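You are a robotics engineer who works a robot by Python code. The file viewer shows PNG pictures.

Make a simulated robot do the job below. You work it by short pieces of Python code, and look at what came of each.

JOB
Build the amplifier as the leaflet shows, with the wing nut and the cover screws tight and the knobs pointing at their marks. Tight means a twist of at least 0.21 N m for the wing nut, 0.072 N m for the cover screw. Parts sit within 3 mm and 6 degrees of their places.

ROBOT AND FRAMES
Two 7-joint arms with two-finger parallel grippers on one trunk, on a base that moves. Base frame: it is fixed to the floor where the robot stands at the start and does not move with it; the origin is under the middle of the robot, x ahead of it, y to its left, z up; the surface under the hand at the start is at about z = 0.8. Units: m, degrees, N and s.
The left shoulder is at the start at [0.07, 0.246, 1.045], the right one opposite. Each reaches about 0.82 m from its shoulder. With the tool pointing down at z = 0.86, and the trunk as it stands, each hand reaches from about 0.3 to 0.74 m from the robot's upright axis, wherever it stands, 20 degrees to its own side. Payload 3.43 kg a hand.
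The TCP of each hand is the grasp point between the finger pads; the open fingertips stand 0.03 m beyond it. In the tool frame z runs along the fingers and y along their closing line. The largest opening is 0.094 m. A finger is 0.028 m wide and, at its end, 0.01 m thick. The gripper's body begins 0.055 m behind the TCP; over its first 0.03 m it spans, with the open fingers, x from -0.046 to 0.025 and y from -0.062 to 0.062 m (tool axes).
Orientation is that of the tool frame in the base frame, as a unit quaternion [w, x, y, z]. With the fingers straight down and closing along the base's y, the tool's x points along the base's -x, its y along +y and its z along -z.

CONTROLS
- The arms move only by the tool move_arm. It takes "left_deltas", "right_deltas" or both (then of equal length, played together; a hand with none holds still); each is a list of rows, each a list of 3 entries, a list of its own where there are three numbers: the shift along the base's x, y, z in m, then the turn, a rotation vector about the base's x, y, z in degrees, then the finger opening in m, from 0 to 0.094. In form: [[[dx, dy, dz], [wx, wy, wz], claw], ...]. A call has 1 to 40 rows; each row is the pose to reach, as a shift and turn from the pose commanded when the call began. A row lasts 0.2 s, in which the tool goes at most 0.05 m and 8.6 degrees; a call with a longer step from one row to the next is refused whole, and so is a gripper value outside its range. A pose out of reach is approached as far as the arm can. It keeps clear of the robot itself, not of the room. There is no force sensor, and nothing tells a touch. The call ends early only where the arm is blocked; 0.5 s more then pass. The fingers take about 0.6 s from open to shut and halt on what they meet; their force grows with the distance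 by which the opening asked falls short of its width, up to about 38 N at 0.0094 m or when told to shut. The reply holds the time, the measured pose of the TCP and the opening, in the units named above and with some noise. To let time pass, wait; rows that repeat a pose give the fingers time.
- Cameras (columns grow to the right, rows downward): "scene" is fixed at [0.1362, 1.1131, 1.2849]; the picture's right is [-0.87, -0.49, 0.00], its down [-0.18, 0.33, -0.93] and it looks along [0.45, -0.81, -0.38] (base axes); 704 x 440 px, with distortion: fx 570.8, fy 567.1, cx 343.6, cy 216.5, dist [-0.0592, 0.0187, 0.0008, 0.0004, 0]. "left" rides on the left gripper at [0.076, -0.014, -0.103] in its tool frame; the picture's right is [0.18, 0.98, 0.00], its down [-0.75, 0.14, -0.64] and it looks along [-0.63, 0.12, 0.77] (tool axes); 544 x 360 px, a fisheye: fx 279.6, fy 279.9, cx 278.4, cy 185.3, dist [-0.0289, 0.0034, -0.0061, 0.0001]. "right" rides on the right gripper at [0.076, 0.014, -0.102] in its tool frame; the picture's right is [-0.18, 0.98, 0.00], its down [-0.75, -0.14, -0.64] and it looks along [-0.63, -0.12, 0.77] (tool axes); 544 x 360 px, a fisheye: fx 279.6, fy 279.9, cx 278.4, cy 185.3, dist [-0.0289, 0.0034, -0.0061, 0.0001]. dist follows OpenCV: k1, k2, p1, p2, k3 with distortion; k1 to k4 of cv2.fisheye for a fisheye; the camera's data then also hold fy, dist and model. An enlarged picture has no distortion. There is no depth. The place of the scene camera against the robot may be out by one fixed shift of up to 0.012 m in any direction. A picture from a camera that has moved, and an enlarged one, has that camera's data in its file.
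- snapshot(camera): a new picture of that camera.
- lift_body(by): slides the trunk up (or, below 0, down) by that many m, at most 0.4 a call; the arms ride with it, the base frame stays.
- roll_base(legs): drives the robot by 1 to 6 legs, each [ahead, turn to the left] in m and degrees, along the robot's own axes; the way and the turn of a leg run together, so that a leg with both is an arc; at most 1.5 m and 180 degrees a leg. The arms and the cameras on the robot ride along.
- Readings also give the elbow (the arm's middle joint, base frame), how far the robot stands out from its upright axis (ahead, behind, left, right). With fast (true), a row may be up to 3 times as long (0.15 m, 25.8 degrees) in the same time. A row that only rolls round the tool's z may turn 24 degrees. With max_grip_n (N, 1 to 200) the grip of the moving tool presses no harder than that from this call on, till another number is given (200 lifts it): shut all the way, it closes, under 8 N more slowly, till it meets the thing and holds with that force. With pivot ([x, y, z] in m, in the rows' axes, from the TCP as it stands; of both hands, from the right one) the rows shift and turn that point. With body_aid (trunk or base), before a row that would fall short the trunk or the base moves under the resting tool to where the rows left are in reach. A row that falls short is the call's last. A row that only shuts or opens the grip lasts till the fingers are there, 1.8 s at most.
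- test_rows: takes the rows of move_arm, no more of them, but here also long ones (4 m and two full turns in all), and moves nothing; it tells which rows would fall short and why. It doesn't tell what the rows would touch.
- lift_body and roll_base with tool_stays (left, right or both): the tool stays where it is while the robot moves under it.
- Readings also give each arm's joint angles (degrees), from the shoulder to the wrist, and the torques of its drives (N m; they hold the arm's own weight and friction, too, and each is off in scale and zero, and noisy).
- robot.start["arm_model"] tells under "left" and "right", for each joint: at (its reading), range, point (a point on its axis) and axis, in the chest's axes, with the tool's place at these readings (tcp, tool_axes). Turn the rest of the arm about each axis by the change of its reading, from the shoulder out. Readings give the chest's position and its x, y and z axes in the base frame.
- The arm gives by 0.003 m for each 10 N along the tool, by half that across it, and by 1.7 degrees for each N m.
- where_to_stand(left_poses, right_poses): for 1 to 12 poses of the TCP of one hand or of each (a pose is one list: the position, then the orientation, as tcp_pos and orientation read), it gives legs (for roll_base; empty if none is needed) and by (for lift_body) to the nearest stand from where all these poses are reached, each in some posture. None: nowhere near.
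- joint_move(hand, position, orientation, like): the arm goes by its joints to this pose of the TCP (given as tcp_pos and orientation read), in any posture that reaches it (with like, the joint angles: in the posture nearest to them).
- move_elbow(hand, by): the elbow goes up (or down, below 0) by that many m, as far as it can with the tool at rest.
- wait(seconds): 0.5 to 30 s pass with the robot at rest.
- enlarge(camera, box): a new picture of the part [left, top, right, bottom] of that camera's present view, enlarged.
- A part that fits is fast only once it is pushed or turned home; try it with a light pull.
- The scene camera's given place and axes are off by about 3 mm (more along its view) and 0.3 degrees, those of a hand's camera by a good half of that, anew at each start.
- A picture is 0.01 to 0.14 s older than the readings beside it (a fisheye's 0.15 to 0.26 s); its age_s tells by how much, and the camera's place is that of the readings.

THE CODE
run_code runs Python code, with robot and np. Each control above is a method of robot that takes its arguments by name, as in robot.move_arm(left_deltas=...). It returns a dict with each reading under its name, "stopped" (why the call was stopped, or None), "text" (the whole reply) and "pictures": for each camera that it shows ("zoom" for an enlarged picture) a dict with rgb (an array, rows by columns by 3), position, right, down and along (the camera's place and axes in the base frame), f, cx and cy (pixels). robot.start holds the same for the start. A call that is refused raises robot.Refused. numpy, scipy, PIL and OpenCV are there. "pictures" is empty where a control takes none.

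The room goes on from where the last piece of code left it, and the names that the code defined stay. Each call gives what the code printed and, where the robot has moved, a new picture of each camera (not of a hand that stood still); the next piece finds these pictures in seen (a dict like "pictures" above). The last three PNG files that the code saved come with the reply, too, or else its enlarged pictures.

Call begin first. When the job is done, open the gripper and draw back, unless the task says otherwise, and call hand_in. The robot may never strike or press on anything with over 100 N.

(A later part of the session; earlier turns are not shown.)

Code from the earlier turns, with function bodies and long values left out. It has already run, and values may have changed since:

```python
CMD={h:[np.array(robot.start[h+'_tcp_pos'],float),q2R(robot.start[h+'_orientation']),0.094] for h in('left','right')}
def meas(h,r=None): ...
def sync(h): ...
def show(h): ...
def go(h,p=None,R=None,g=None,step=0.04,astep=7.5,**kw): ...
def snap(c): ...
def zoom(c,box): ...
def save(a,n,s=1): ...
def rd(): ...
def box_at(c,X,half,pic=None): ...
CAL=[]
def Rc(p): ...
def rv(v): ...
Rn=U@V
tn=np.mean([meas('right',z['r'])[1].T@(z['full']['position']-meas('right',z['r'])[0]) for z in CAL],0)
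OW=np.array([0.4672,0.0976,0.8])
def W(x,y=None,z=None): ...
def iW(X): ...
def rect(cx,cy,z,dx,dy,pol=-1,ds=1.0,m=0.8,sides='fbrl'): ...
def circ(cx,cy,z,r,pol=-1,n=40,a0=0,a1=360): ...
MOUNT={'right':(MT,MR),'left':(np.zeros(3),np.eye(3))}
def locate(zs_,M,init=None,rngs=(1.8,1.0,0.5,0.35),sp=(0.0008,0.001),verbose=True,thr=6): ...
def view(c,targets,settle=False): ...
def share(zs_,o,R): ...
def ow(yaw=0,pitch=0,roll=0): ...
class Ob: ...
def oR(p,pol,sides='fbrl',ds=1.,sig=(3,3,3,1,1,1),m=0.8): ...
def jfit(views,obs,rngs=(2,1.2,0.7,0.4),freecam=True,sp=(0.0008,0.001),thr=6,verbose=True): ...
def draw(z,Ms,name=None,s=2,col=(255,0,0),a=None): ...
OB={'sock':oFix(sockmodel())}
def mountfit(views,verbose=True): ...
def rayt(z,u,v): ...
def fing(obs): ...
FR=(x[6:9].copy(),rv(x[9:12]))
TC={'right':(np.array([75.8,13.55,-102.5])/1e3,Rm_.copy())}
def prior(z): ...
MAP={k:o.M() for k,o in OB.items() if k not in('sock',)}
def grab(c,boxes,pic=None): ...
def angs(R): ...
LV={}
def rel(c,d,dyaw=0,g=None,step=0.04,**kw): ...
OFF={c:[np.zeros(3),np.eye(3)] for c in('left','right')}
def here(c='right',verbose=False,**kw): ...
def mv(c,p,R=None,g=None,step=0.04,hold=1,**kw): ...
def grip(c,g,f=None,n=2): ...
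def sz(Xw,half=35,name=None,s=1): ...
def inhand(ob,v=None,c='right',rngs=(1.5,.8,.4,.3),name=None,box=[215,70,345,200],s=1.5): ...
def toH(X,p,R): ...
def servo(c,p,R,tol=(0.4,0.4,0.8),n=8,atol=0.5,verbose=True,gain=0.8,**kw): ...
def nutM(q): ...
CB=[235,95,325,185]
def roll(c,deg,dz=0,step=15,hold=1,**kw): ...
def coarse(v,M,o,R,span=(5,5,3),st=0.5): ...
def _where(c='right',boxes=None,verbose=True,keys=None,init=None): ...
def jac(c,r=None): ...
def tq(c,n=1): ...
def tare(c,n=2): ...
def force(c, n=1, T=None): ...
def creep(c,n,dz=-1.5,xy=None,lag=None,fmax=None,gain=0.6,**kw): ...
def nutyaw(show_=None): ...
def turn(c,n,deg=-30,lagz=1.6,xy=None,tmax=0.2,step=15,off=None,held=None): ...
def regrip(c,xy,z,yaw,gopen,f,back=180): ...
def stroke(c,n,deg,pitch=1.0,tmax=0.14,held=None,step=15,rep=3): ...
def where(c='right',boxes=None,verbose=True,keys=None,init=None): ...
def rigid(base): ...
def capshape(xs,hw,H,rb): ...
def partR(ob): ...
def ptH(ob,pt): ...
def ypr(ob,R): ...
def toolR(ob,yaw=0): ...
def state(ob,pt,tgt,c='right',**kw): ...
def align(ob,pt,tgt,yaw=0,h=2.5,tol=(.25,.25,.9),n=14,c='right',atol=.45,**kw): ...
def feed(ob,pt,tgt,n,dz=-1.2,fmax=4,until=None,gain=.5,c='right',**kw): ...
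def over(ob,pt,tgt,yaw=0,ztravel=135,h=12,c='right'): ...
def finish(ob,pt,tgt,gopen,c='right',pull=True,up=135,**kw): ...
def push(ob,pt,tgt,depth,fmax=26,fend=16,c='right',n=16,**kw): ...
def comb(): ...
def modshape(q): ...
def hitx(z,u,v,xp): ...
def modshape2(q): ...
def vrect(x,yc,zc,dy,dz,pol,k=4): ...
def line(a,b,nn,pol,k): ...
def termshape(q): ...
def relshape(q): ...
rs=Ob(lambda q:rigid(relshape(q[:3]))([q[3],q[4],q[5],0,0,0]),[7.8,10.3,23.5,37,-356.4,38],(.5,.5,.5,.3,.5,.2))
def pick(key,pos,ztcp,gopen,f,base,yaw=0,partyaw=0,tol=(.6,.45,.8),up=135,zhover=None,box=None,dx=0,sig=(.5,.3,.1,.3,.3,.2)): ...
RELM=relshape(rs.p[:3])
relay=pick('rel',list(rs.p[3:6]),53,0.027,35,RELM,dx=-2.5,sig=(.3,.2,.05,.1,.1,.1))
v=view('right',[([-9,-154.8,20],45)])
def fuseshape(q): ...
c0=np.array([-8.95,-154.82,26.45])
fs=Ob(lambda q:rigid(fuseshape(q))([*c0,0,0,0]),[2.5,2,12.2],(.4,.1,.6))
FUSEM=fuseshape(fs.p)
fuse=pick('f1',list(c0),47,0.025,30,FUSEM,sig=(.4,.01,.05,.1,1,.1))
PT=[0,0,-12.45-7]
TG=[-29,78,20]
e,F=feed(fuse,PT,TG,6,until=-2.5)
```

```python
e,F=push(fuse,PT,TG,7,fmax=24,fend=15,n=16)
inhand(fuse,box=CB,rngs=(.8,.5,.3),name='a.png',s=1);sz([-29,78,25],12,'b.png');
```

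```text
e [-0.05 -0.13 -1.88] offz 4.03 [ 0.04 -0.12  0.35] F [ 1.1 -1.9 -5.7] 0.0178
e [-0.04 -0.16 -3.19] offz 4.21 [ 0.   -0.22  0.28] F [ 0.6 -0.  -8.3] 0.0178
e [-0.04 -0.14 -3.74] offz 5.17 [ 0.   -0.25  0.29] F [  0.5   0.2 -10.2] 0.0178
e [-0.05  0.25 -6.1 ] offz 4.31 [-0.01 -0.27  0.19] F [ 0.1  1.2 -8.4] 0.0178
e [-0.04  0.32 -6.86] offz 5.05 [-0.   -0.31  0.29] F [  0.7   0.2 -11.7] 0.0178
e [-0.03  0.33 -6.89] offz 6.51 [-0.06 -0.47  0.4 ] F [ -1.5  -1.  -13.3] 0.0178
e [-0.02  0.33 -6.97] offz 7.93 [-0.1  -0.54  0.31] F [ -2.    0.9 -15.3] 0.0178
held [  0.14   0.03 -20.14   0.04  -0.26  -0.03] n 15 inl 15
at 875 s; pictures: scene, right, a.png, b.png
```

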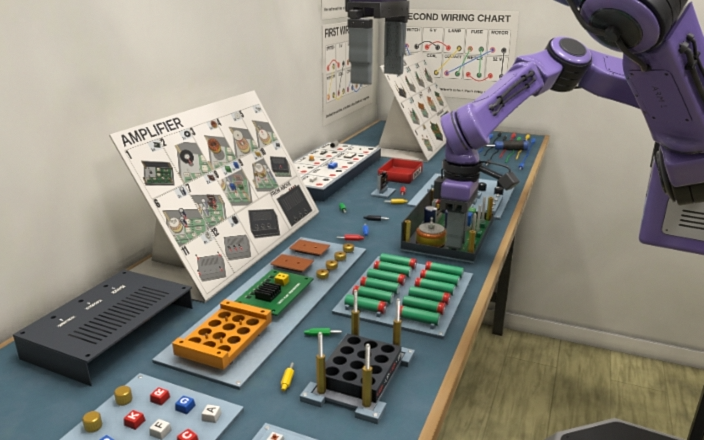

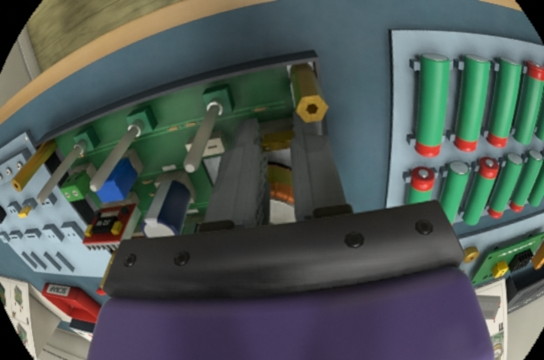

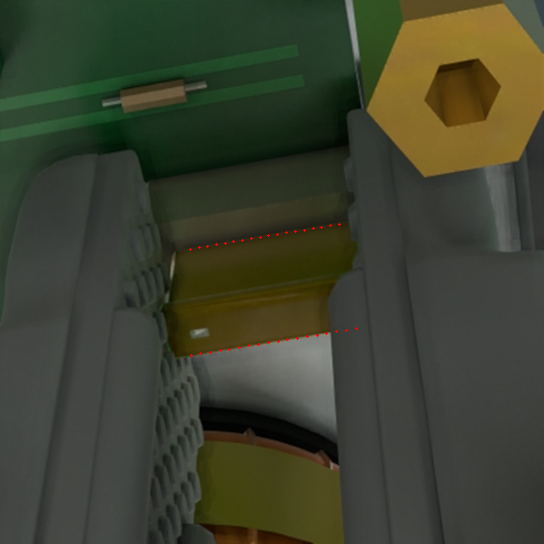

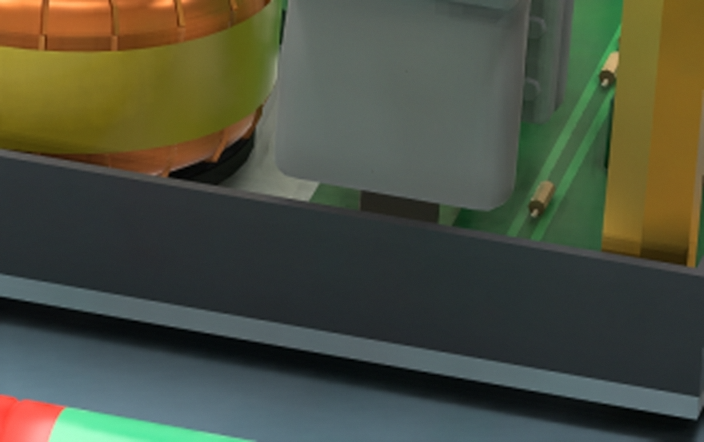

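```python
finish(fuse,PT,TG,0.023,up=140)
MAP.pop('Shfb');MAP['Sfb']=rect(-29,78,20,10.2,22.2,-1,sides='frl')
EXP={'right':np.array([1.3,-1.,0.3])}
def here(c='right',verbose=False,**kw):
    p,R=where(c,verbose=verbose,**kw)
    d=p-iW(meas(c)[0])-EXP.get(c,0)
    if abs(d).max()>3.4:
        print('LOC doubtful',d.round(1));v=LV[c];t,r=TC[c];o,Rf=prior(v[0]);o=W(iW(meas(c)[0])+EXP.get(c,0))+Rf@r.T@t
        p,R=where(c,verbose=True,init=(o,Rf),**kw)
    OFF[c]=[p-iW(CMD[c][0]),R@CMD[c][1].T];return p,R
mv('right',[-9,-196.75,140],ow(),0.025);rd();here()
fuse=pick('f2',[-8.95,-196.75,26.45],47,0.025,30,FUSEM,sig=(.4,.01,.05,.1,1,.1),up=140)
TG=[-29,34,20]
over(fuse,PT,TG,ztravel=140);here(verbose=True);align(fuse,PT,TG,h=1.8,tol=(.35,.35,.9),n=12);tare('right',3)
save(grab('right',[CB])[0]['rgb'],'c.png')
e,F=feed(fuse,PT,TG,6,until=-2.5)
sz([-29,34,25],12,'b.png');
```

```text
pull [-2.4 -1.2  1.9] e [-0.08  0.31 -6.94]
gap 0.0225
servo 1 at [  -9.53 -196.38   62.  ] err [-0.58  0.37 -0.45] ypr [ 0.15 -0.19 -0.08] gap 0.025
servo 5 at [  -9.41 -196.55   47.14] err [-0.46  0.2   0.14] ypr [ 0.15 -0.2  -0.08] gap 0.025
gap 0.0178
loc n 549 inl 549 med 0.22 d mm [-0.06  0.1  -1.43] deg [0.02 0.08 0.14]
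  tool [  -9.21 -196.46   47.05] ypr [ 0.15 -0.2  -0.09] | cmd [ -10.34 -195.49   47.36] | read [ -11.  -196.5   45.7] gap 0.0178
expect in hand [  0.34  -0.26 -20.6 ] F [ 0.5  0.2 -0.7  0. ]
held [  0.51   0.03 -20.59   0.02  -0.17  -0.01] n 33 inl 33
true [  -8.97 -196.39   49.9 ] off [ 1.37 -0.9  -0.46] [ 0.16 -0.21 -0.09] F [ 0.2 -0.3 -0. ] Tz -0.036 0.0178
true [  -8.96 -195.73   53.43] off [ 1.38 -0.24  0.07] [ 0.16 -0.21 -0.09] F [ 0.1 -0.4  0.1] Tz -0.055 0.0178
true [  -8.8  -195.68   56.36] off [ 1.54 -0.2  -0.  ] [ 0.13 -0.21 -0.08] F [ 0.1 -0.   0.2] Tz -0.017 0.0178
held [  0.57   0.03 -20.59   0.    -0.26  -0.  ] n 33 inl 30
loc n 411 inl 382 med 0.43 d mm [ 0.94 -1.   -0.65] deg [ 0.04  0.04 -0.14]
  tool [-26.49  34.58  74.06] ypr [-0.03 -0.21 -0.12] | cmd [-28.47  36.03  74.65] | read [-28.2  37.2  73.4] gap 0.0178
align 2 err [-0.24 -0.06  0.4 ] part ypr [-0.06 -0.05 -0.11] tcp [-29.8  34.   62.2]
e [-0.13  0.12  1.03] offz 0.24 [-0.06 -0.07 -0.11] F [ 0.   0.1 -0.6] 0.0178
e [-0.1   0.29  0.18] offz 0.59 [-0.06 -0.06 -0.12] F [ 0.   0.3 -1.1] 0.0178
e [-0.1   0.33 -1.  ] offz 0.61 [-0.06 -0.09 -0.12] F [ 0.1  0.6 -3.3] 0.0178
e [-0.11  0.3  -1.44] offz 1.36 [-0.03 -0.29 -0.08] F [-1.9 -0.9 -4.1] 0.0178
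at 915 s; pictures: scene, right, a.png, c.png, b.png
```

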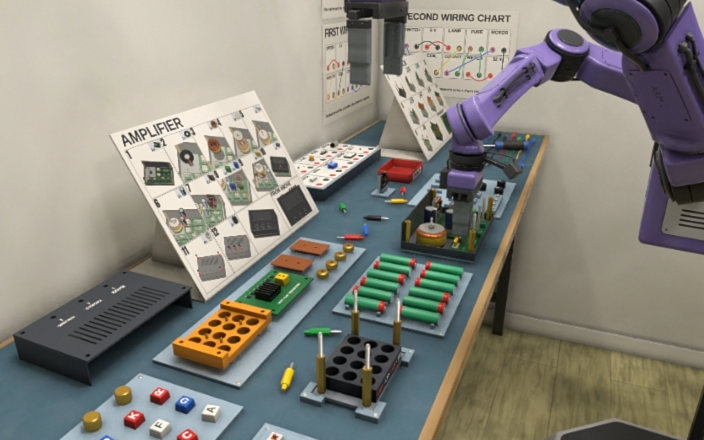

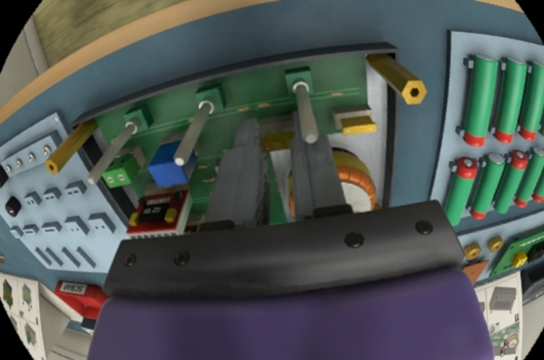

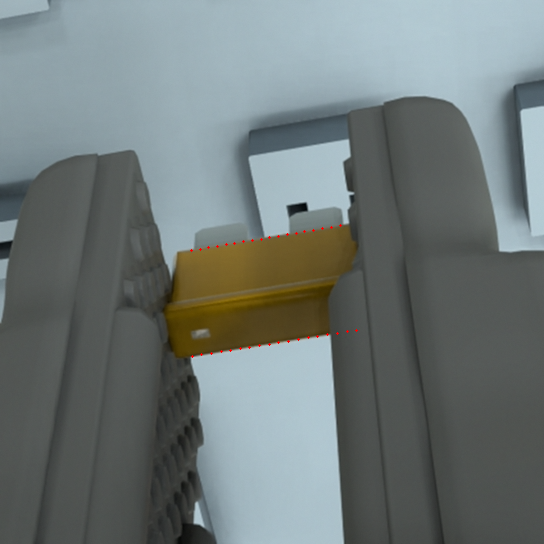

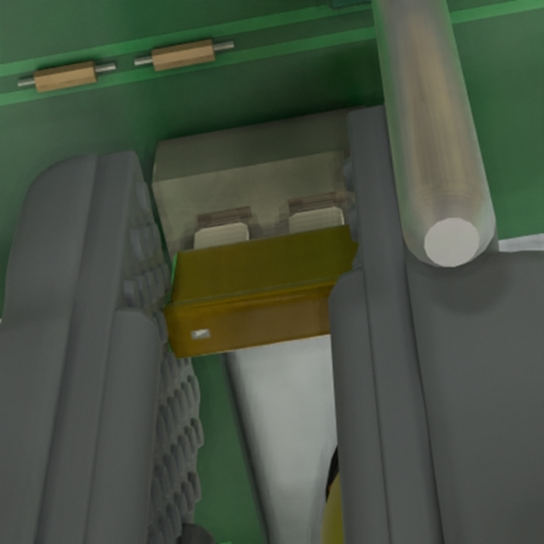

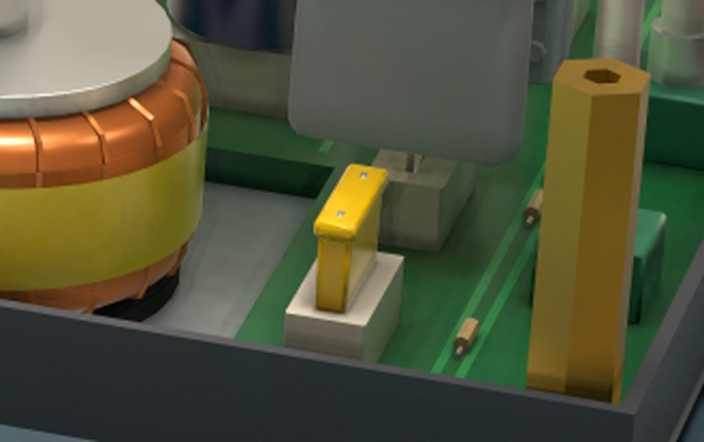

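```python
e,F=push(fuse,PT,TG,7,fmax=24,fend=15,n=16);assert e[2]<-6.5
finish(fuse,PT,TG,0.023,up=150)
MAP.pop('Shfa');MAP['Sfa']=rect(-29,34,20,10.2,22.2,-1,sides='frl')
mv('right',[-10,-10,170],ow(),0.094);rd();here(verbose=True)
v=view('right',[([0,0,30],115)]);share(v,LV['right'][0]['o'],LV['right'][0]['Rf']);INS=[v];save(v[0]['rgb'],'a.png',2)
sz([0,0,35],38,'b.png',1.5);
```

```text
e [-0.11 -0.02 -1.99] offz 2.32 [-0.02 -0.28  0.05] F [-1.5 -2.  -6.2] 0.0178
e [-0.14 -0.19 -2.87] offz 2.94 [-0.06 -0.33 -0.05] F [-1.9 -0.7 -7.9] 0.0178
e [-0.12 -0.16 -3.24] offz 4.07 [-0.05 -0.2  -0.1 ] F [ 0.3  0.8 -9.1] 0.0178
e [-0.11 -0.11 -3.86] offz 4.94 [-0.05 -0.22 -0.08] F [  0.3   0.6 -10.5] 0.0178
e [-0.11 -0.05 -6.51] offz 3.79 [-0.07 -0.2  -0.1 ] F [ 0.6  0.5 -8.1] 0.0178
e [-0.11 -0.05 -6.88] offz 4.92 [-0.1  -0.38  0.  ] F [ -1.7  -0.5 -11.1] 0.0178
e [-0.09 -0.03 -6.99] offz 6.32 [-0.09 -0.29 -0.04] F [  0.2   0.8 -14.1] 0.0178
e [-0.09 -0.02 -7.04] offz 7.76 [-0.11 -0.31 -0.02] F [  0.5   0.9 -16.1] 0.0178
pull [2.3 2.  0.9] e [-0.46 -0.52 -6.36]
Traceback (most recent call last):
  File "code83", line 3, in <module>
    finish(fuse,PT,TG,0.023,up=150)
    ~~~~~~^^^^^^^^^^^^^^^^^^^^^^^^^
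  File "code65", line 10, in finish
    assert e[2]-e0[2]<0.4
           ^^^^^^^^^^^^^^
AssertionError
at 930 s; pictures: scene, right, 4290_zoom.png, 4291_zoom.png, 4292_zoom.png
```

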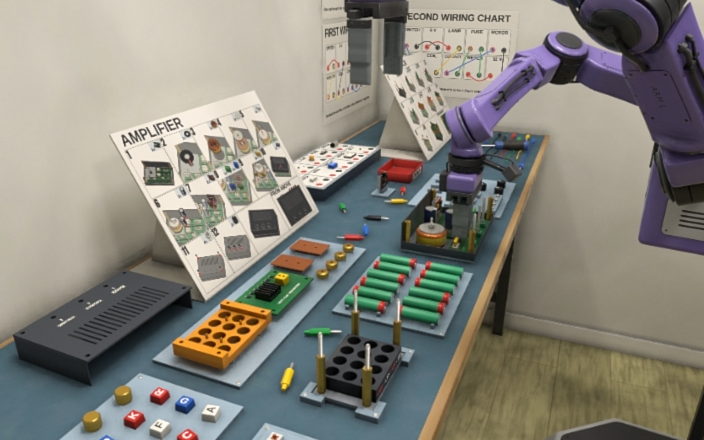

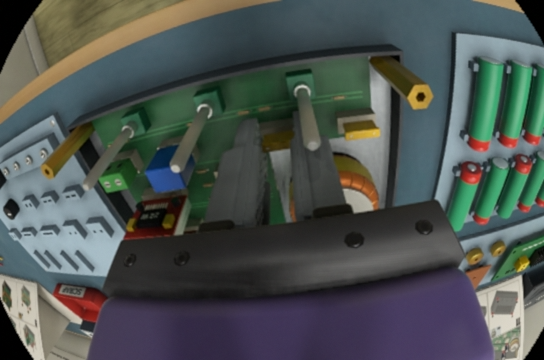

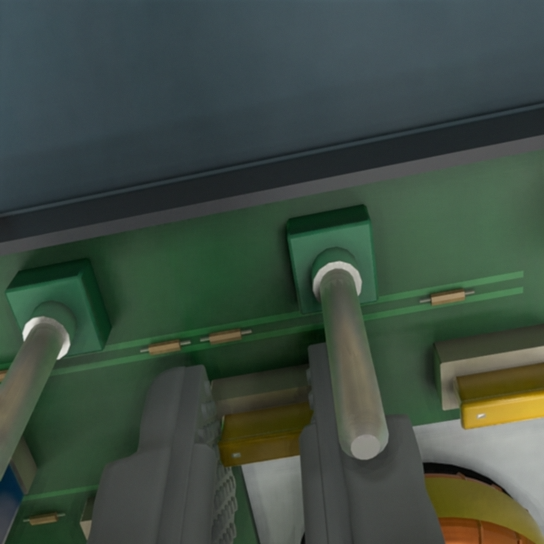

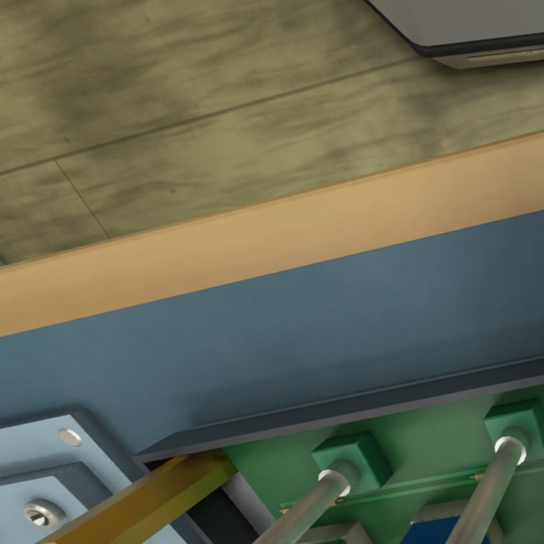

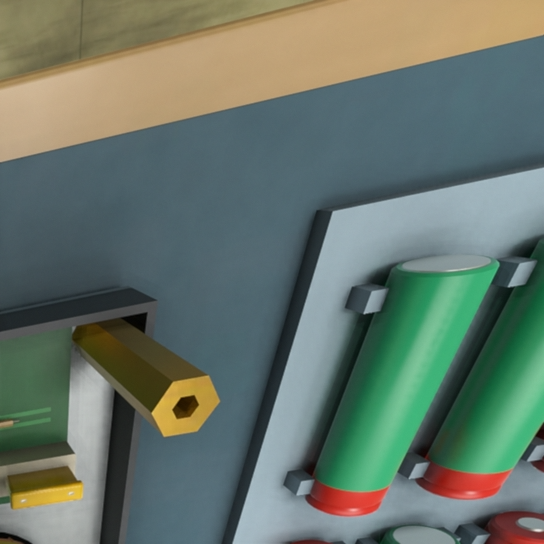

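```python
for i in range(2):
    e,p,R=state(fuse,PT,TG,verbose=True);print(e.round(2),force('right',3).round(1))
a=grab('right',[CB])[0]['rgb']
e,F=push(fuse,PT,TG,7,fmax=24,fend=16,n=10)
b=grab('right',[CB])[0]['rgb'];save(np.hstack([a,b]),'a.png')
rel('right',[0,0,OFF['right'][0][2]-1.5],step=.004);rd()
for i in range(5):
    e,p,R=state(fuse,PT,TG);F=force('right',3);print(e.round(2),OFF['right'][0][2].round(2),F.round(1))
    if F[2]>2 or e[2]>-6.5:break
    rel('right',[0,0,0.8]);rd()
save(grab('right',[CB])[0]['rgb'],'b.png')
```

```text
loc n 172 inl 162 med 0.34 d mm [-0.56 -2.36 -1.  ] deg [-0.01  0.04 -0.25]
  tool [-29.53  34.08  53.13] ypr [-0.   -0.36 -0.22] | cmd [-30.74  36.12  54.7 ] | read [-30.1  34.8  52.8] gap 0.0178
[-0.12 -0.04 -6.91] [ 2.3  1.9  0.6 -0. ]
loc n 160 inl 125 med 0.33 d mm [-0.92 -1.75 -0.53] deg [-0.34  0.   -0.48]
  tool [-29.87  33.84  53.68] ypr [-0.24 -0.36 -0.55] | cmd [-30.74  36.12  54.7 ] | read [-30.1  34.8  52.8] gap 0.0178
[-0.46 -0.51 -6.36] [2.3 1.9 0.8 0. ]
e [-0.11 -0.04 -6.91] offz -0.07 [-0.04 -0.05 -0.17] F [ 0.2  0.4 -0.3] 0.0178
e [-0.1  -0.03 -6.92] offz 1.43 [-0.06 -0.13 -0.13] F [ 0.1  0.9 -4.9] 0.0178
e [-0.1  -0.03 -6.92] offz 2.93 [-0.06 -0.16 -0.11] F [ 0.1  0.8 -7.1] 0.0178
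e [-0.09 -0.02 -6.92] offz 4.43 [-0.07 -0.2  -0.1 ] F [ 0.3  1.  -9.5] 0.0178
e [-0.09 -0.01 -6.97] offz 5.87 [-0.1  -0.4   0.03] F [ -2.   -0.1 -13.5] 0.0178
e [-0.08 -0.   -7.04] offz 7.3 [-0.1 -0.3 -0. ] F [  0.1   1.3 -15.3] 0.0178
e [-0.09 -0.   -7.07] offz 8.78 [-0.1  -0.33 -0.01] F [  0.3   1.6 -17.9] 0.0178
[-0.09 -0.01 -7.07] 1.5 [ 1.  -2.  -2.9  0. ]
[-0.11 -0.03 -7.01] 0.76 [ 1.1 -2.4 -0.8  0. ]
[-0.11 -0.03 -7.  ] -0.03 [ 1.  -2.3 -0.9  0. ]
[-0.11 -0.05 -6.9 ] -0.73 [ 1.3  0.5  4.8 -0. ]
at 947 s; pictures: scene, a.png, b.png
```

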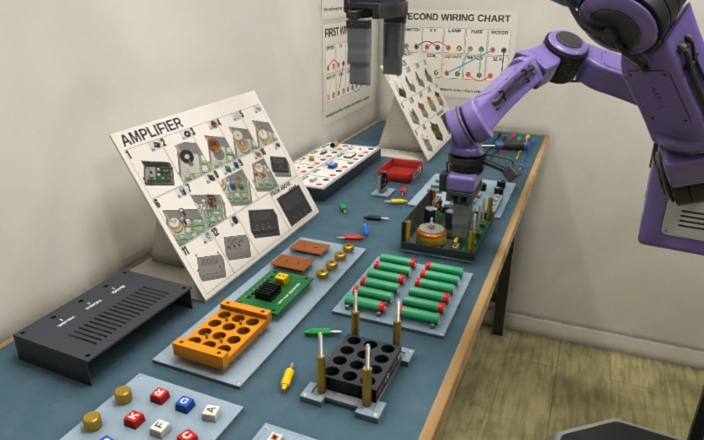

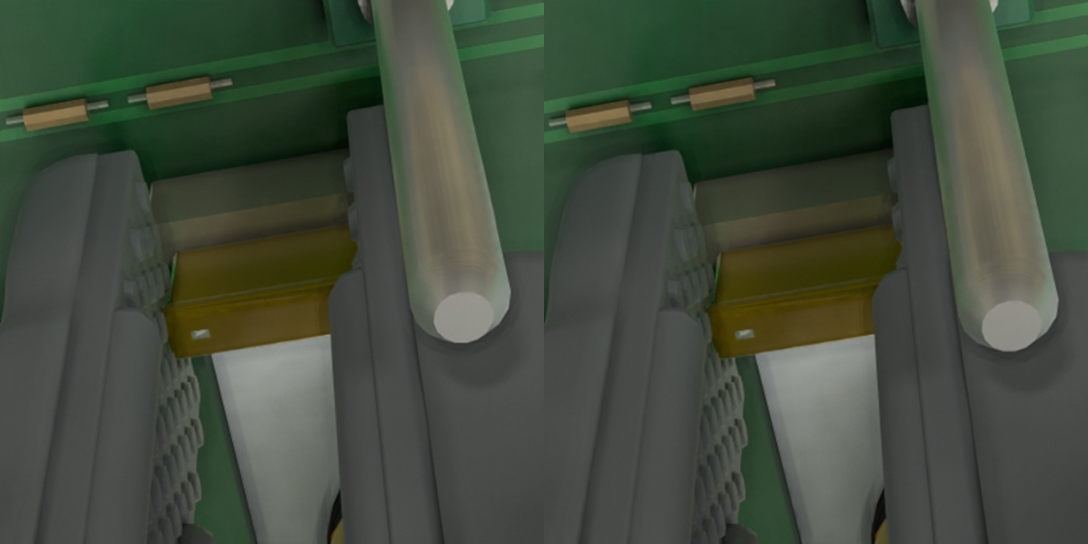

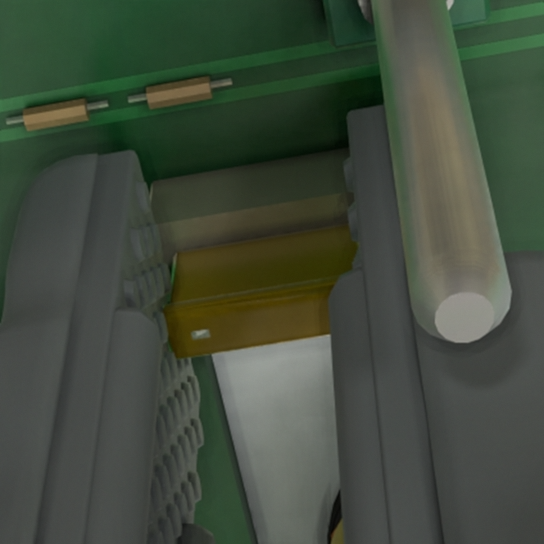

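```python
rel('right',[0,0,-4],step=.003);rd();print(state(fuse,PT,TG)[0].round(2))
finish(fuse,PT,TG,0.023,up=150,pull=False)
MAP.pop('Shfa');MAP['Sfa']=rect(-29,34,20,10.2,22.2,-1,sides='frl')
mv('right',[-10,-10,170],ow(),0.094);rd();here(verbose=True)
v=view('right',[([0,0,30],115)]);share(v,LV['right'][0]['o'],LV['right'][0]['Rf']);INS=[v]
draw(v[0],[rect(-29,34,32.45,4.8,18.8),rect(-29,78,32.45,4.8,18.8),rect(-28,-74,37,12.7,20.5),rect(-28,-30,43.5,15.8,21),circ(0,0,56.15,9.8),circ(42,0,56.15,9.8)],'a.png',2.2)
sz([0,0,35],38,'b.png',1.5);
```

```text
[-0.1  -0.05 -6.85]
gap 0.0229
loc n 749 inl 732 med 0.21 d mm [ 0.28 -1.82 -0.02] deg [-0.   -0.08 -0.2 ]
  tool [ -8.6  -11.02 168.27] ypr [-0.09 -0.22 -0.01] | cmd [-11.2   -8.32 166.7 ] | read [ -9.4  -8.2 168.9] gap 0.0935
at 955 s; pictures: scene, right, a.png, b.png
```

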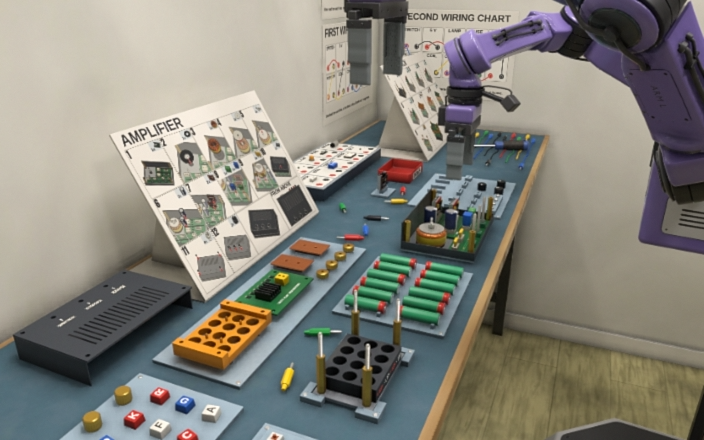

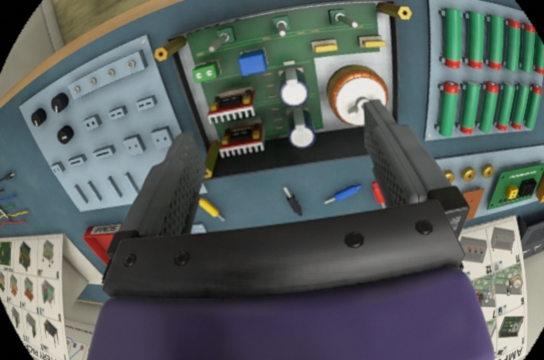

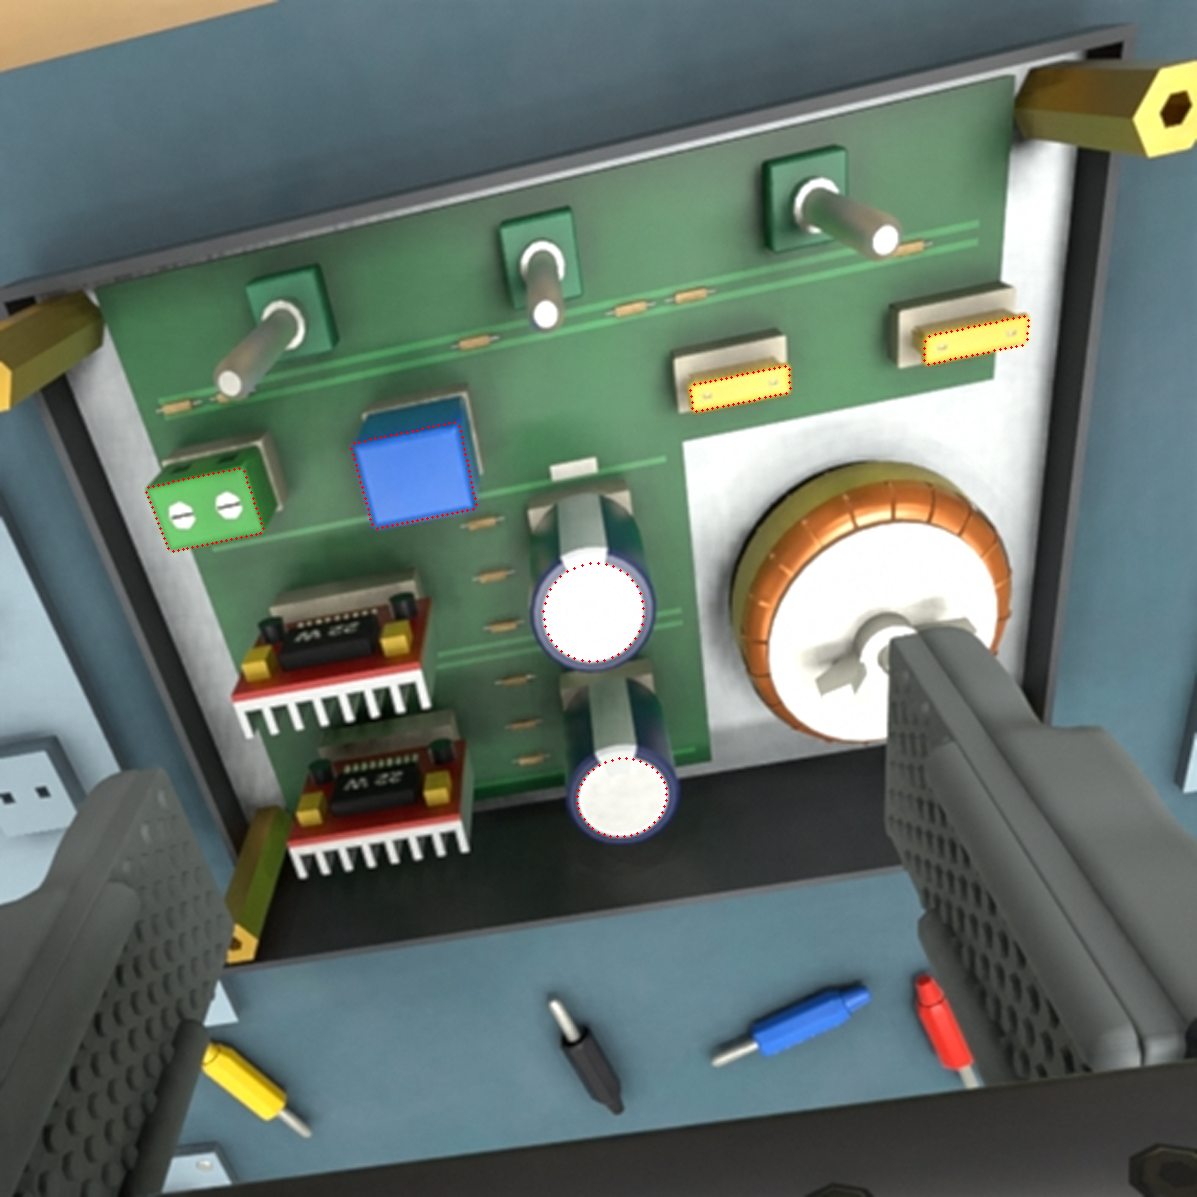

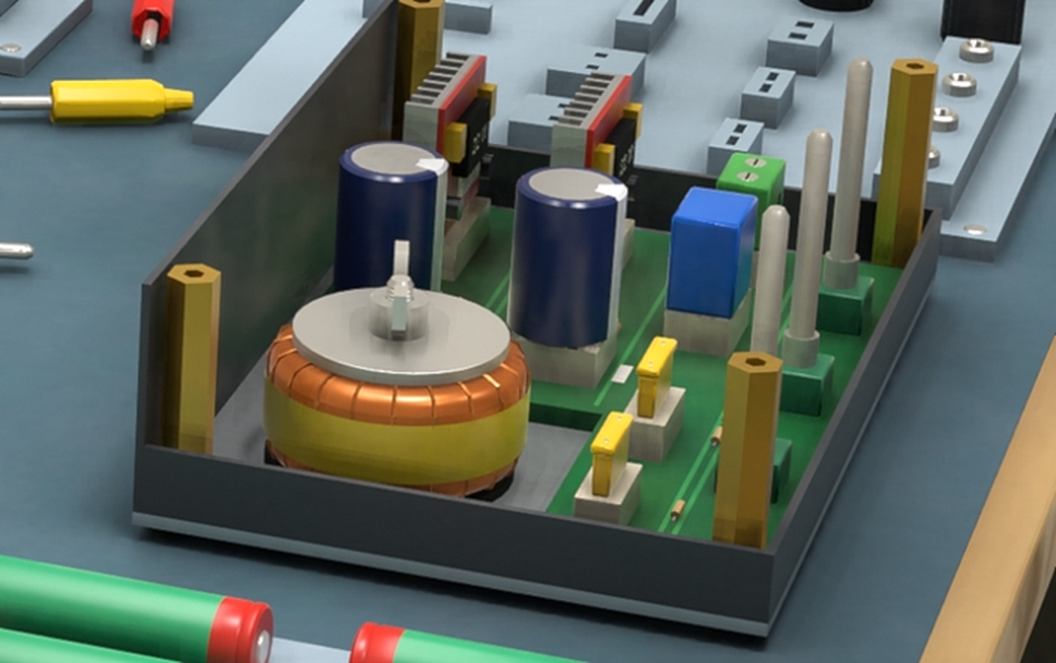

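```python
go('right',W(-30,-330,260),ow(),quiet=True)
MAP['C_cap2']=circ(42,0,56.15,9.79,-1,30,-145,145);MAP['C_m1']=rigid(comb())([4,-56,55.9,0,0,0]);MAP['C_m2']=rigid(comb())([40,-56,55.9,0,0,0])
CHK=[k for k in MAP if k[0]=='S' or k[:2] in('so','C_')]
MCH=np.vstack([MAP[k] for k in CHK])
NOM={'right':(tn.copy(),Rn.copy())}
sync('left')
LC=[]
go('left',W(0,150,260),ow(),quiet=True)
for p,R in [((0,20,170),ow()),((-30,-20,150),ow()),((0,50,160),ow(40)),((0,-10,160),ow(-40)),((0,0,160),ow(0,-15)),((-30,20,150),ow(0,15)),((10,20,160),ow(-90)),((10,0,160),ow(80))]:
    go('left',W(p),R,quiet=True);rd();show('left')
    v=view('left',[([0,-50,30],85),([0,50,30],85)]);LC.append(v)
Rl=np.mean([meas('left',v[0]['r'])[1].T@Rc(v[0]['full']) for v in LC],0);U,_,V=np.linalg.svd(Rl);Rl=U@V
tl=np.mean([meas('left',v[0]['r'])[1].T@(v[0]['full']['position']-meas('left',v[0]['r'])[0]) for v in LC],0);NOM['left']=(tl,Rl);print(tl,Rl)
for v in LC:
    o,R=prior(v[0]);locate(v,MCH,rngs=(1.6,1,.6,.35),init=coarse(v,MCH,o,R,span=(6,6,4)),sp=(.003,.005))
save(np.hstack([draw(LC[i][0],[MCH],s=1) for i in(0,6,7)]),'a.png')
```

```text
left t 962.1 p [0.4688 0.1198 0.9698] err mm [ 3.6  2.3 -0.2] aerr [-0.1  -0.23 -0.18] gap 0.094 q [143.7, 25.7, 44.6, 104.3, -21.7, -82.3, 79.4]
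left t 963.8 p [0.4429 0.0771 0.951 ] err mm [3.5 2.4 1. ] aerr [-0.1  -0.23 -0.18] gap 0.094 q [142.7, 20.5, 47.1, 107.5, -23.0, -76.6, 84.2]
left t 966.0 p [0.4653 0.1447 0.9585] err mm [ 3.2 -2.6 -1.5] aerr [ 0.17  0.19 -0.  ] gap 0.094 q [150.8, 21.8, 33.3, 107.4, -16.7, -74.0, 108.7]
left t 969.4 p [0.4692 0.0883 0.9586] err mm [ 1.   0.6 -1.4] aerr [ 0.47 -0.03 -0.24] gap 0.094 q [134.4, 25.7, 54.5, 102.2, -27.5, -86.7, 48.7]
left t 971.6 p [0.4682 0.0981 0.9581] err mm [ 1.   0.5 -1.9] aerr [ 0.05  0.08 -0.14] gap 0.094 q [135.6, 18.9, 45.0, 91.6, -4.2, -94.8, 77.3]
left t 973.5 p [0.4376 0.1145 0.9473] err mm [ 2.3  0.  -2.7] aerr [ 0.09 -0.18 -0.24] gap 0.094 q [153.7, 24.4, 39.9, 122.5, -42.4, -61.5, 88.9]
left t 977.2 p [0.4752 0.1193 0.9585] err mm [ 0.1  0.8 -1.5] aerr [ 0.16  0.01 -0.05] gap 0.094 q [129.1, 33.4, 59.7, 103.1, -32.0, -93.3, 1.3]
left t 982.8 p [0.4793 0.0996 0.9592] err mm [ 2.2  1.  -0.8] aerr [ 0.01  0.16 -0.1 ] gap 0.094 q [154.7, 1.6, 25.0, 100.5, 4.8, -67.9, 134.2]
[ 0.076  -0.0146 -0.1032] [[ 0.183  -0.7534 -0.6316]
 [ 0.9831  0.1403  0.1176]
 [-0.     -0.6424  0.7663]]
loc n 1015 inl 940 med 0.2 d mm [ 3.9  -1.23 -0.36] deg [ 0.01  0.22 -0.09]
loc n 1011 inl 923 med 0.2 d mm [ 2.67  0.29 -0.37] deg [0.02 0.16 0.01]
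loc n 892 inl 823 med 0.3 d mm [ 2.84  0.85 -1.56] deg [-0.24  0.2  -0.08]
loc n 1126 inl 1022 med 0.21 d mm [ 2.22 -1.51 -1.24] deg [ 0.1   0.21 -0.18]
loc n 998 inl 920 med 0.21 d mm [ 2.15  0.64 -2.06] deg [-0.1   0.26 -0.09]
loc n 833 inl 762 med 0.26 d mm [ 2.64 -1.02  0.16] deg [-0.04  0.22 -0.02]
loc n 1021 inl 888 med 0.29 d mm [ 2.01 -2.23 -1.43] deg [-0.04 -0.07 -0.04]
loc n 952 inl 746 med 0.42 d mm [ 2.7   0.79 -0.84] deg [-0.34  0.15  0.05]
at 983 s; pictures: scene, right, left, a.png
```

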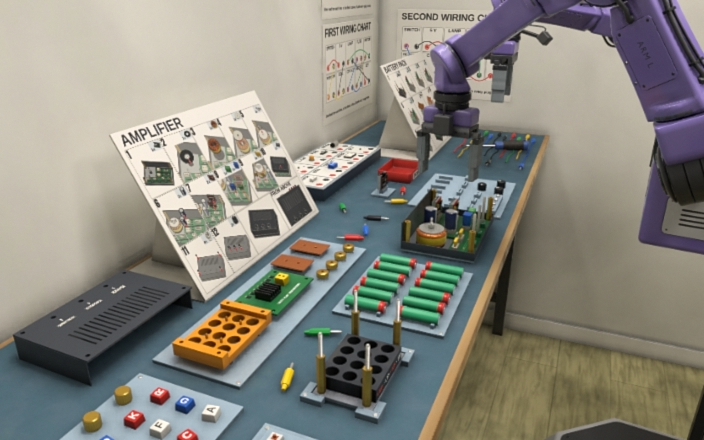

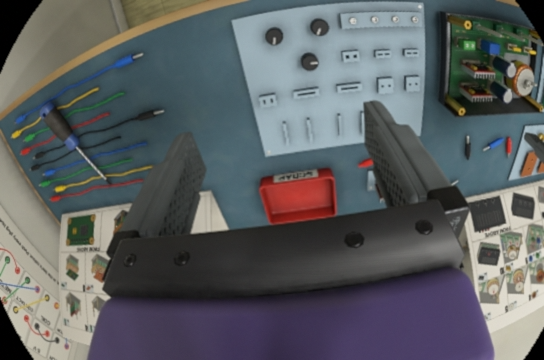

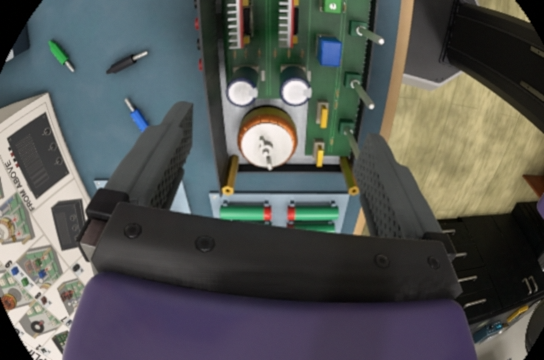

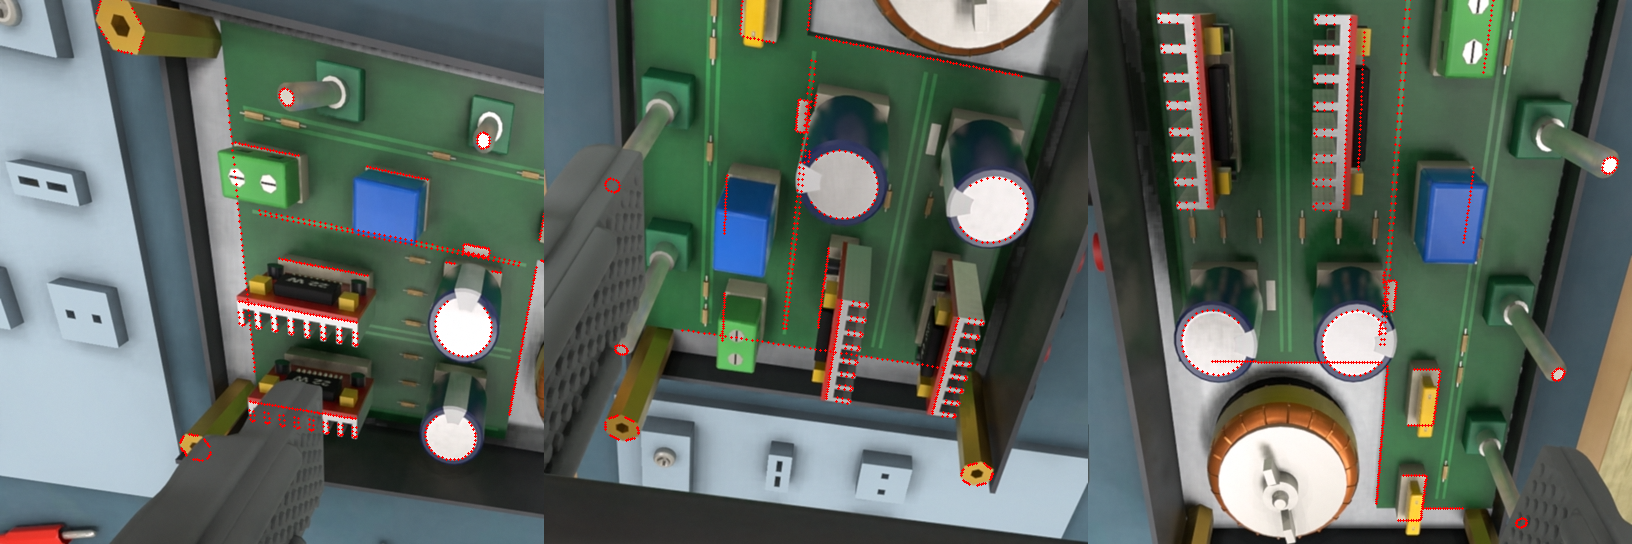

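```python
def campose(z,src):
    c=z.get('cam','right')
    if src=='cam':return np.array(z['full']['position']),Rc(z['full'])
    p,R=(meas(c,z['r'])[:2] if src=='tcp' else z['cmd'][:2]);return p+R@NOM[c][0],R@NOM[c][1]
xl=mountfit(LC)
MOUNT['left']=(xl[:3].copy(),rv(xl[3:6]));FRS={'right':FR,'left':(xl[6:9].copy(),rv(xl[9:12]))}
def prior(z):
    c=z.get('cam','right');o,R=campose(z,'cam');t,r=MOUNT[c];o,R=o+R@t,R@r;F=FRS[c]
    return OW+F[1].T@(o-OW-F[0]),F[1].T@R
Rm_=Rl@rv(xl[3:6]);tm_=tl+Rl@xl[:3];print(tm_)
go('left',W(0,20,230),ow(),quiet=True)
FT=[]
for g in (0.094,0.05):
    go('left',g=g,quiet=True);rd();pic=snap('left');p=CMD['left'][0];zz=[]
    for sg in(-1,1):
        b,_=box_at('left',p+CMD['left'][1]@[0,sg*g/2,0.018],46,pic);z=zoom('left',b);z['full']=pic;zz.append(z)
    FT.append(zz);print(meas('left')[2])
save(np.vstack([np.hstack([z['rgb'] for z in f]) for f in FT]),'a.png')
rim={'rimO':oR([0,0,22,140,210,0],0,sides='frl',ds=3,m=14,sig=(.01,.01,2,2,2,.01)),'rimI':oR([0,0,22,136,206,0],0,sides='frl',ds=3,m=14,sig=(.01,.01,2,2,2,.01)),'back':oR([69,0,61,2,210,0],0,sides='fb',ds=3,m=14,sig=(1,.01,2,1,.01,.01))}
jfit(LC+[[z] for z in CAL]+INS,rim,freecam=False,rngs=(1.2,.8,.5,.3));draw(INS[0][0],[o.M() for o in rim.values()],'b.png',2);
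```

```text
mount mm [-0.1613  0.8365  0.9503] +- [0.3105 0.7246 0.8443] deg [0.1518 0.0734 0.1394] 
 frame mm [-1.4553  1.0554  1.7818] deg [ 0.0682 -0.079   0.0624] rms 0.823487662109745
[ 0.0748 -0.0145 -0.103 ]
0.094
0.0506
rimO [  0.    -0.01  21.92 140.01 210.06   0.01] n 1277 inl 1249
rimI [  0.     0.01  21.86 135.95 205.95   0.  ] n 1699 inl 1586
back [ 68.86  -0.    60.75   2.05 210.     0.01] n 1550 inl 1533
at 988 s; pictures: scene, left, a.png, b.png
```

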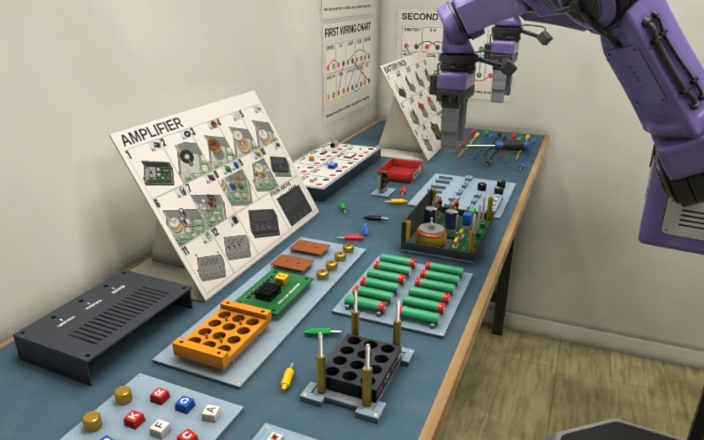

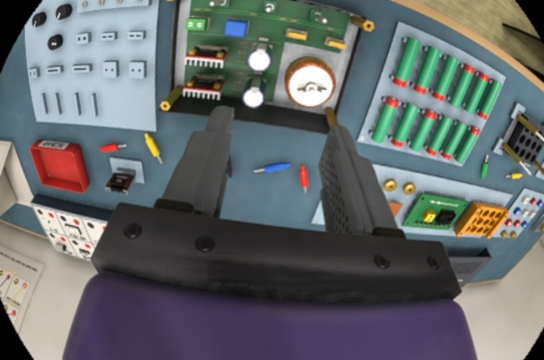

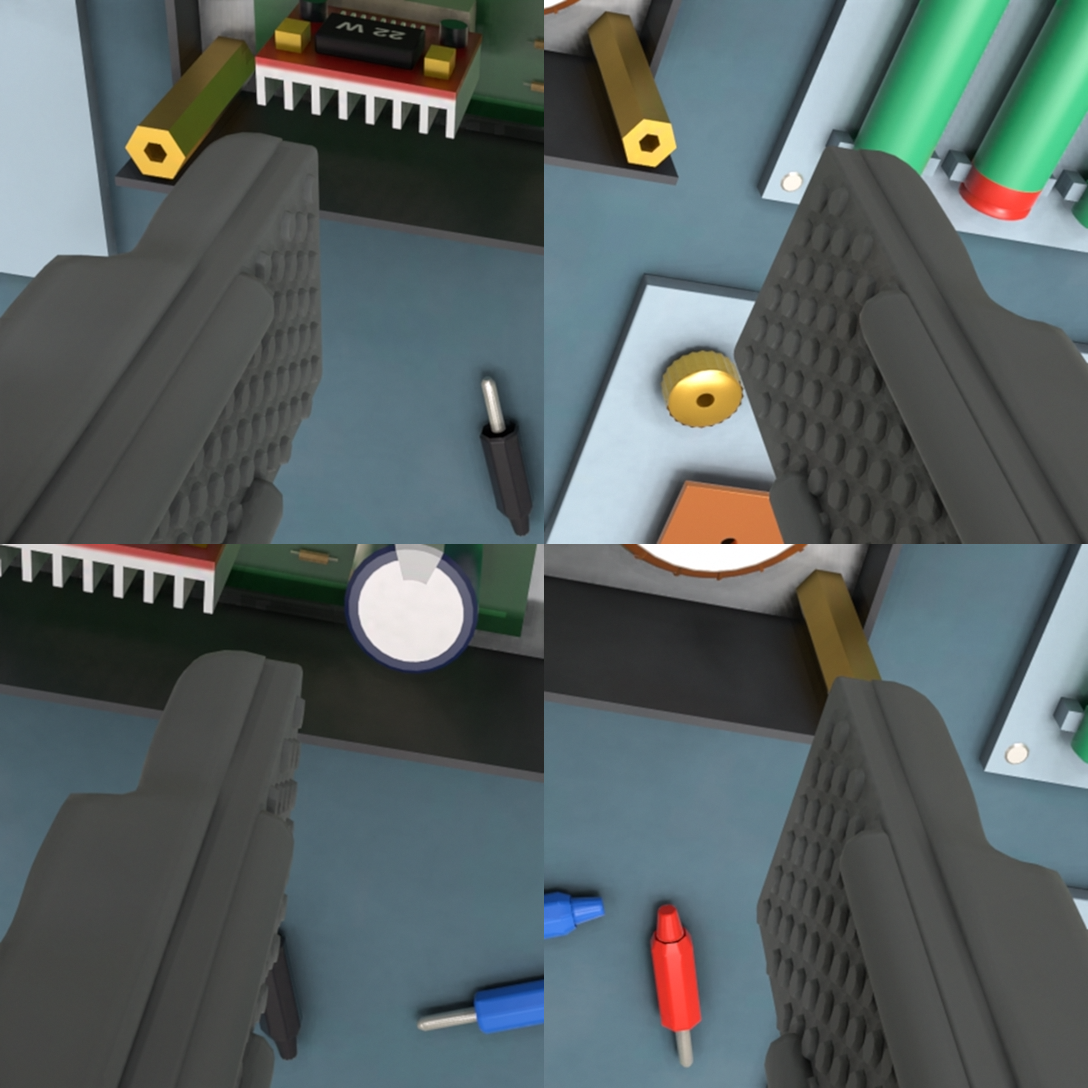

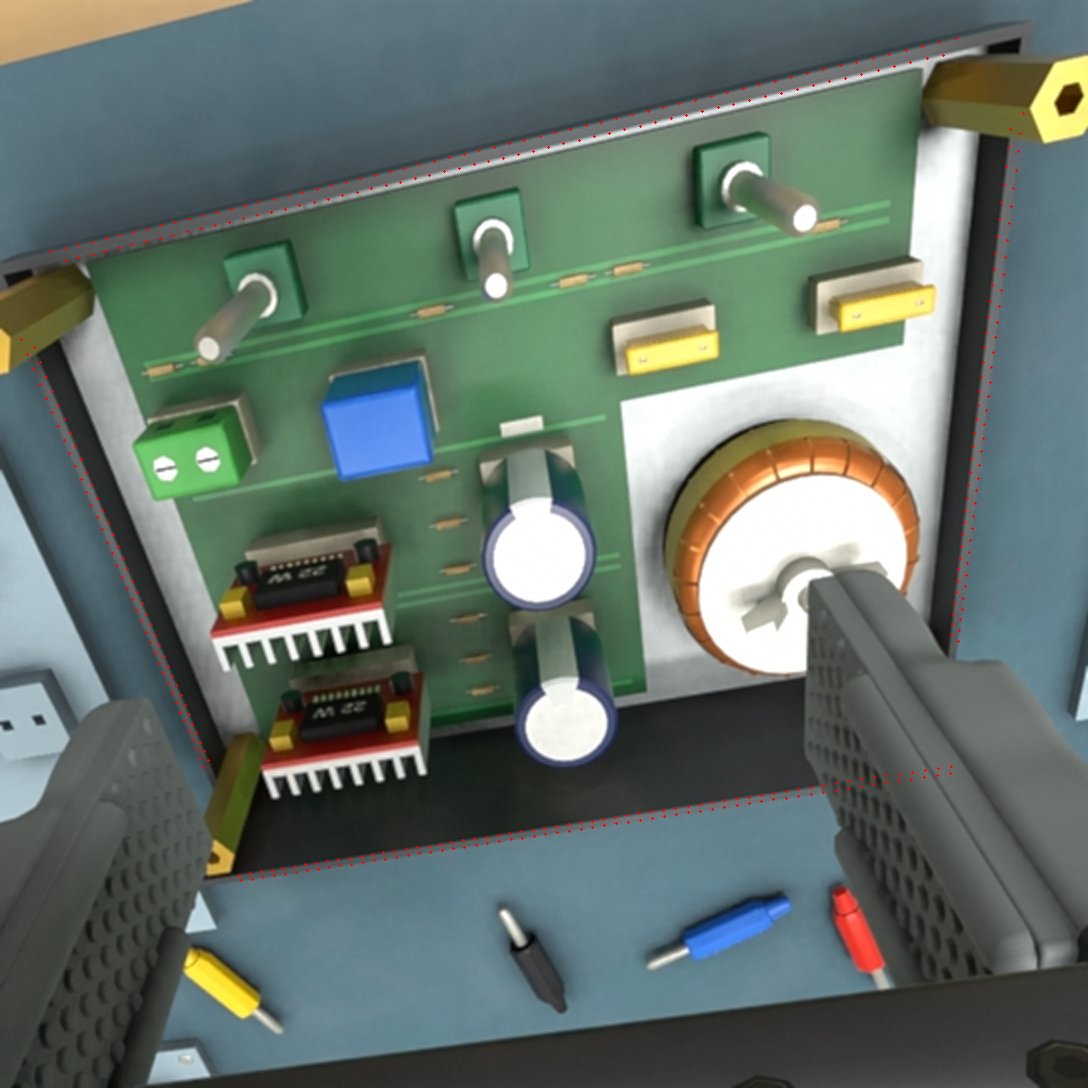

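```python
fing([(rayt(FT[0][0],317,147),-1,94),(rayt(FT[0][1],291,148),1,94),(rayt(FT[1][0],301,121),-1,50.6),(rayt(FT[1][1],290,133),1,50.6)])
fing([(rayt(FT[0][0],321,380),-1,94),(rayt(FT[0][1],190,353),1,94),(rayt(FT[1][1],213,364),1,50.6)])
for k,o in rim.items():MAP['C_'+k]=o.M()
go('left',[0.45,0.40,1.15],ow(),0.094,quiet=True);go('left',[0.58,0.62,1.12],ow(0,10));rd()
v=grab('left',[[130,0,420,200]]);share(v,*prior(v[0]));save(v[0]['rgb'],'a.png',2)
```

```text
[15.05 -0.18 25.29  0.  ] 0.32
[-13.22  -0.07  27.57   0.48] 0.14
left t 991.9 p [0.5607 0.5809 1.1218] err mm [-19.3 -39.1   1.8] aerr [-0.33  1.94 -0.52] gap 0.0939 q [124.1, 37.7, 52.0, 13.3, -16.9, -132.2, 25.9]
at 992 s; pictures: scene, left, a.png
```

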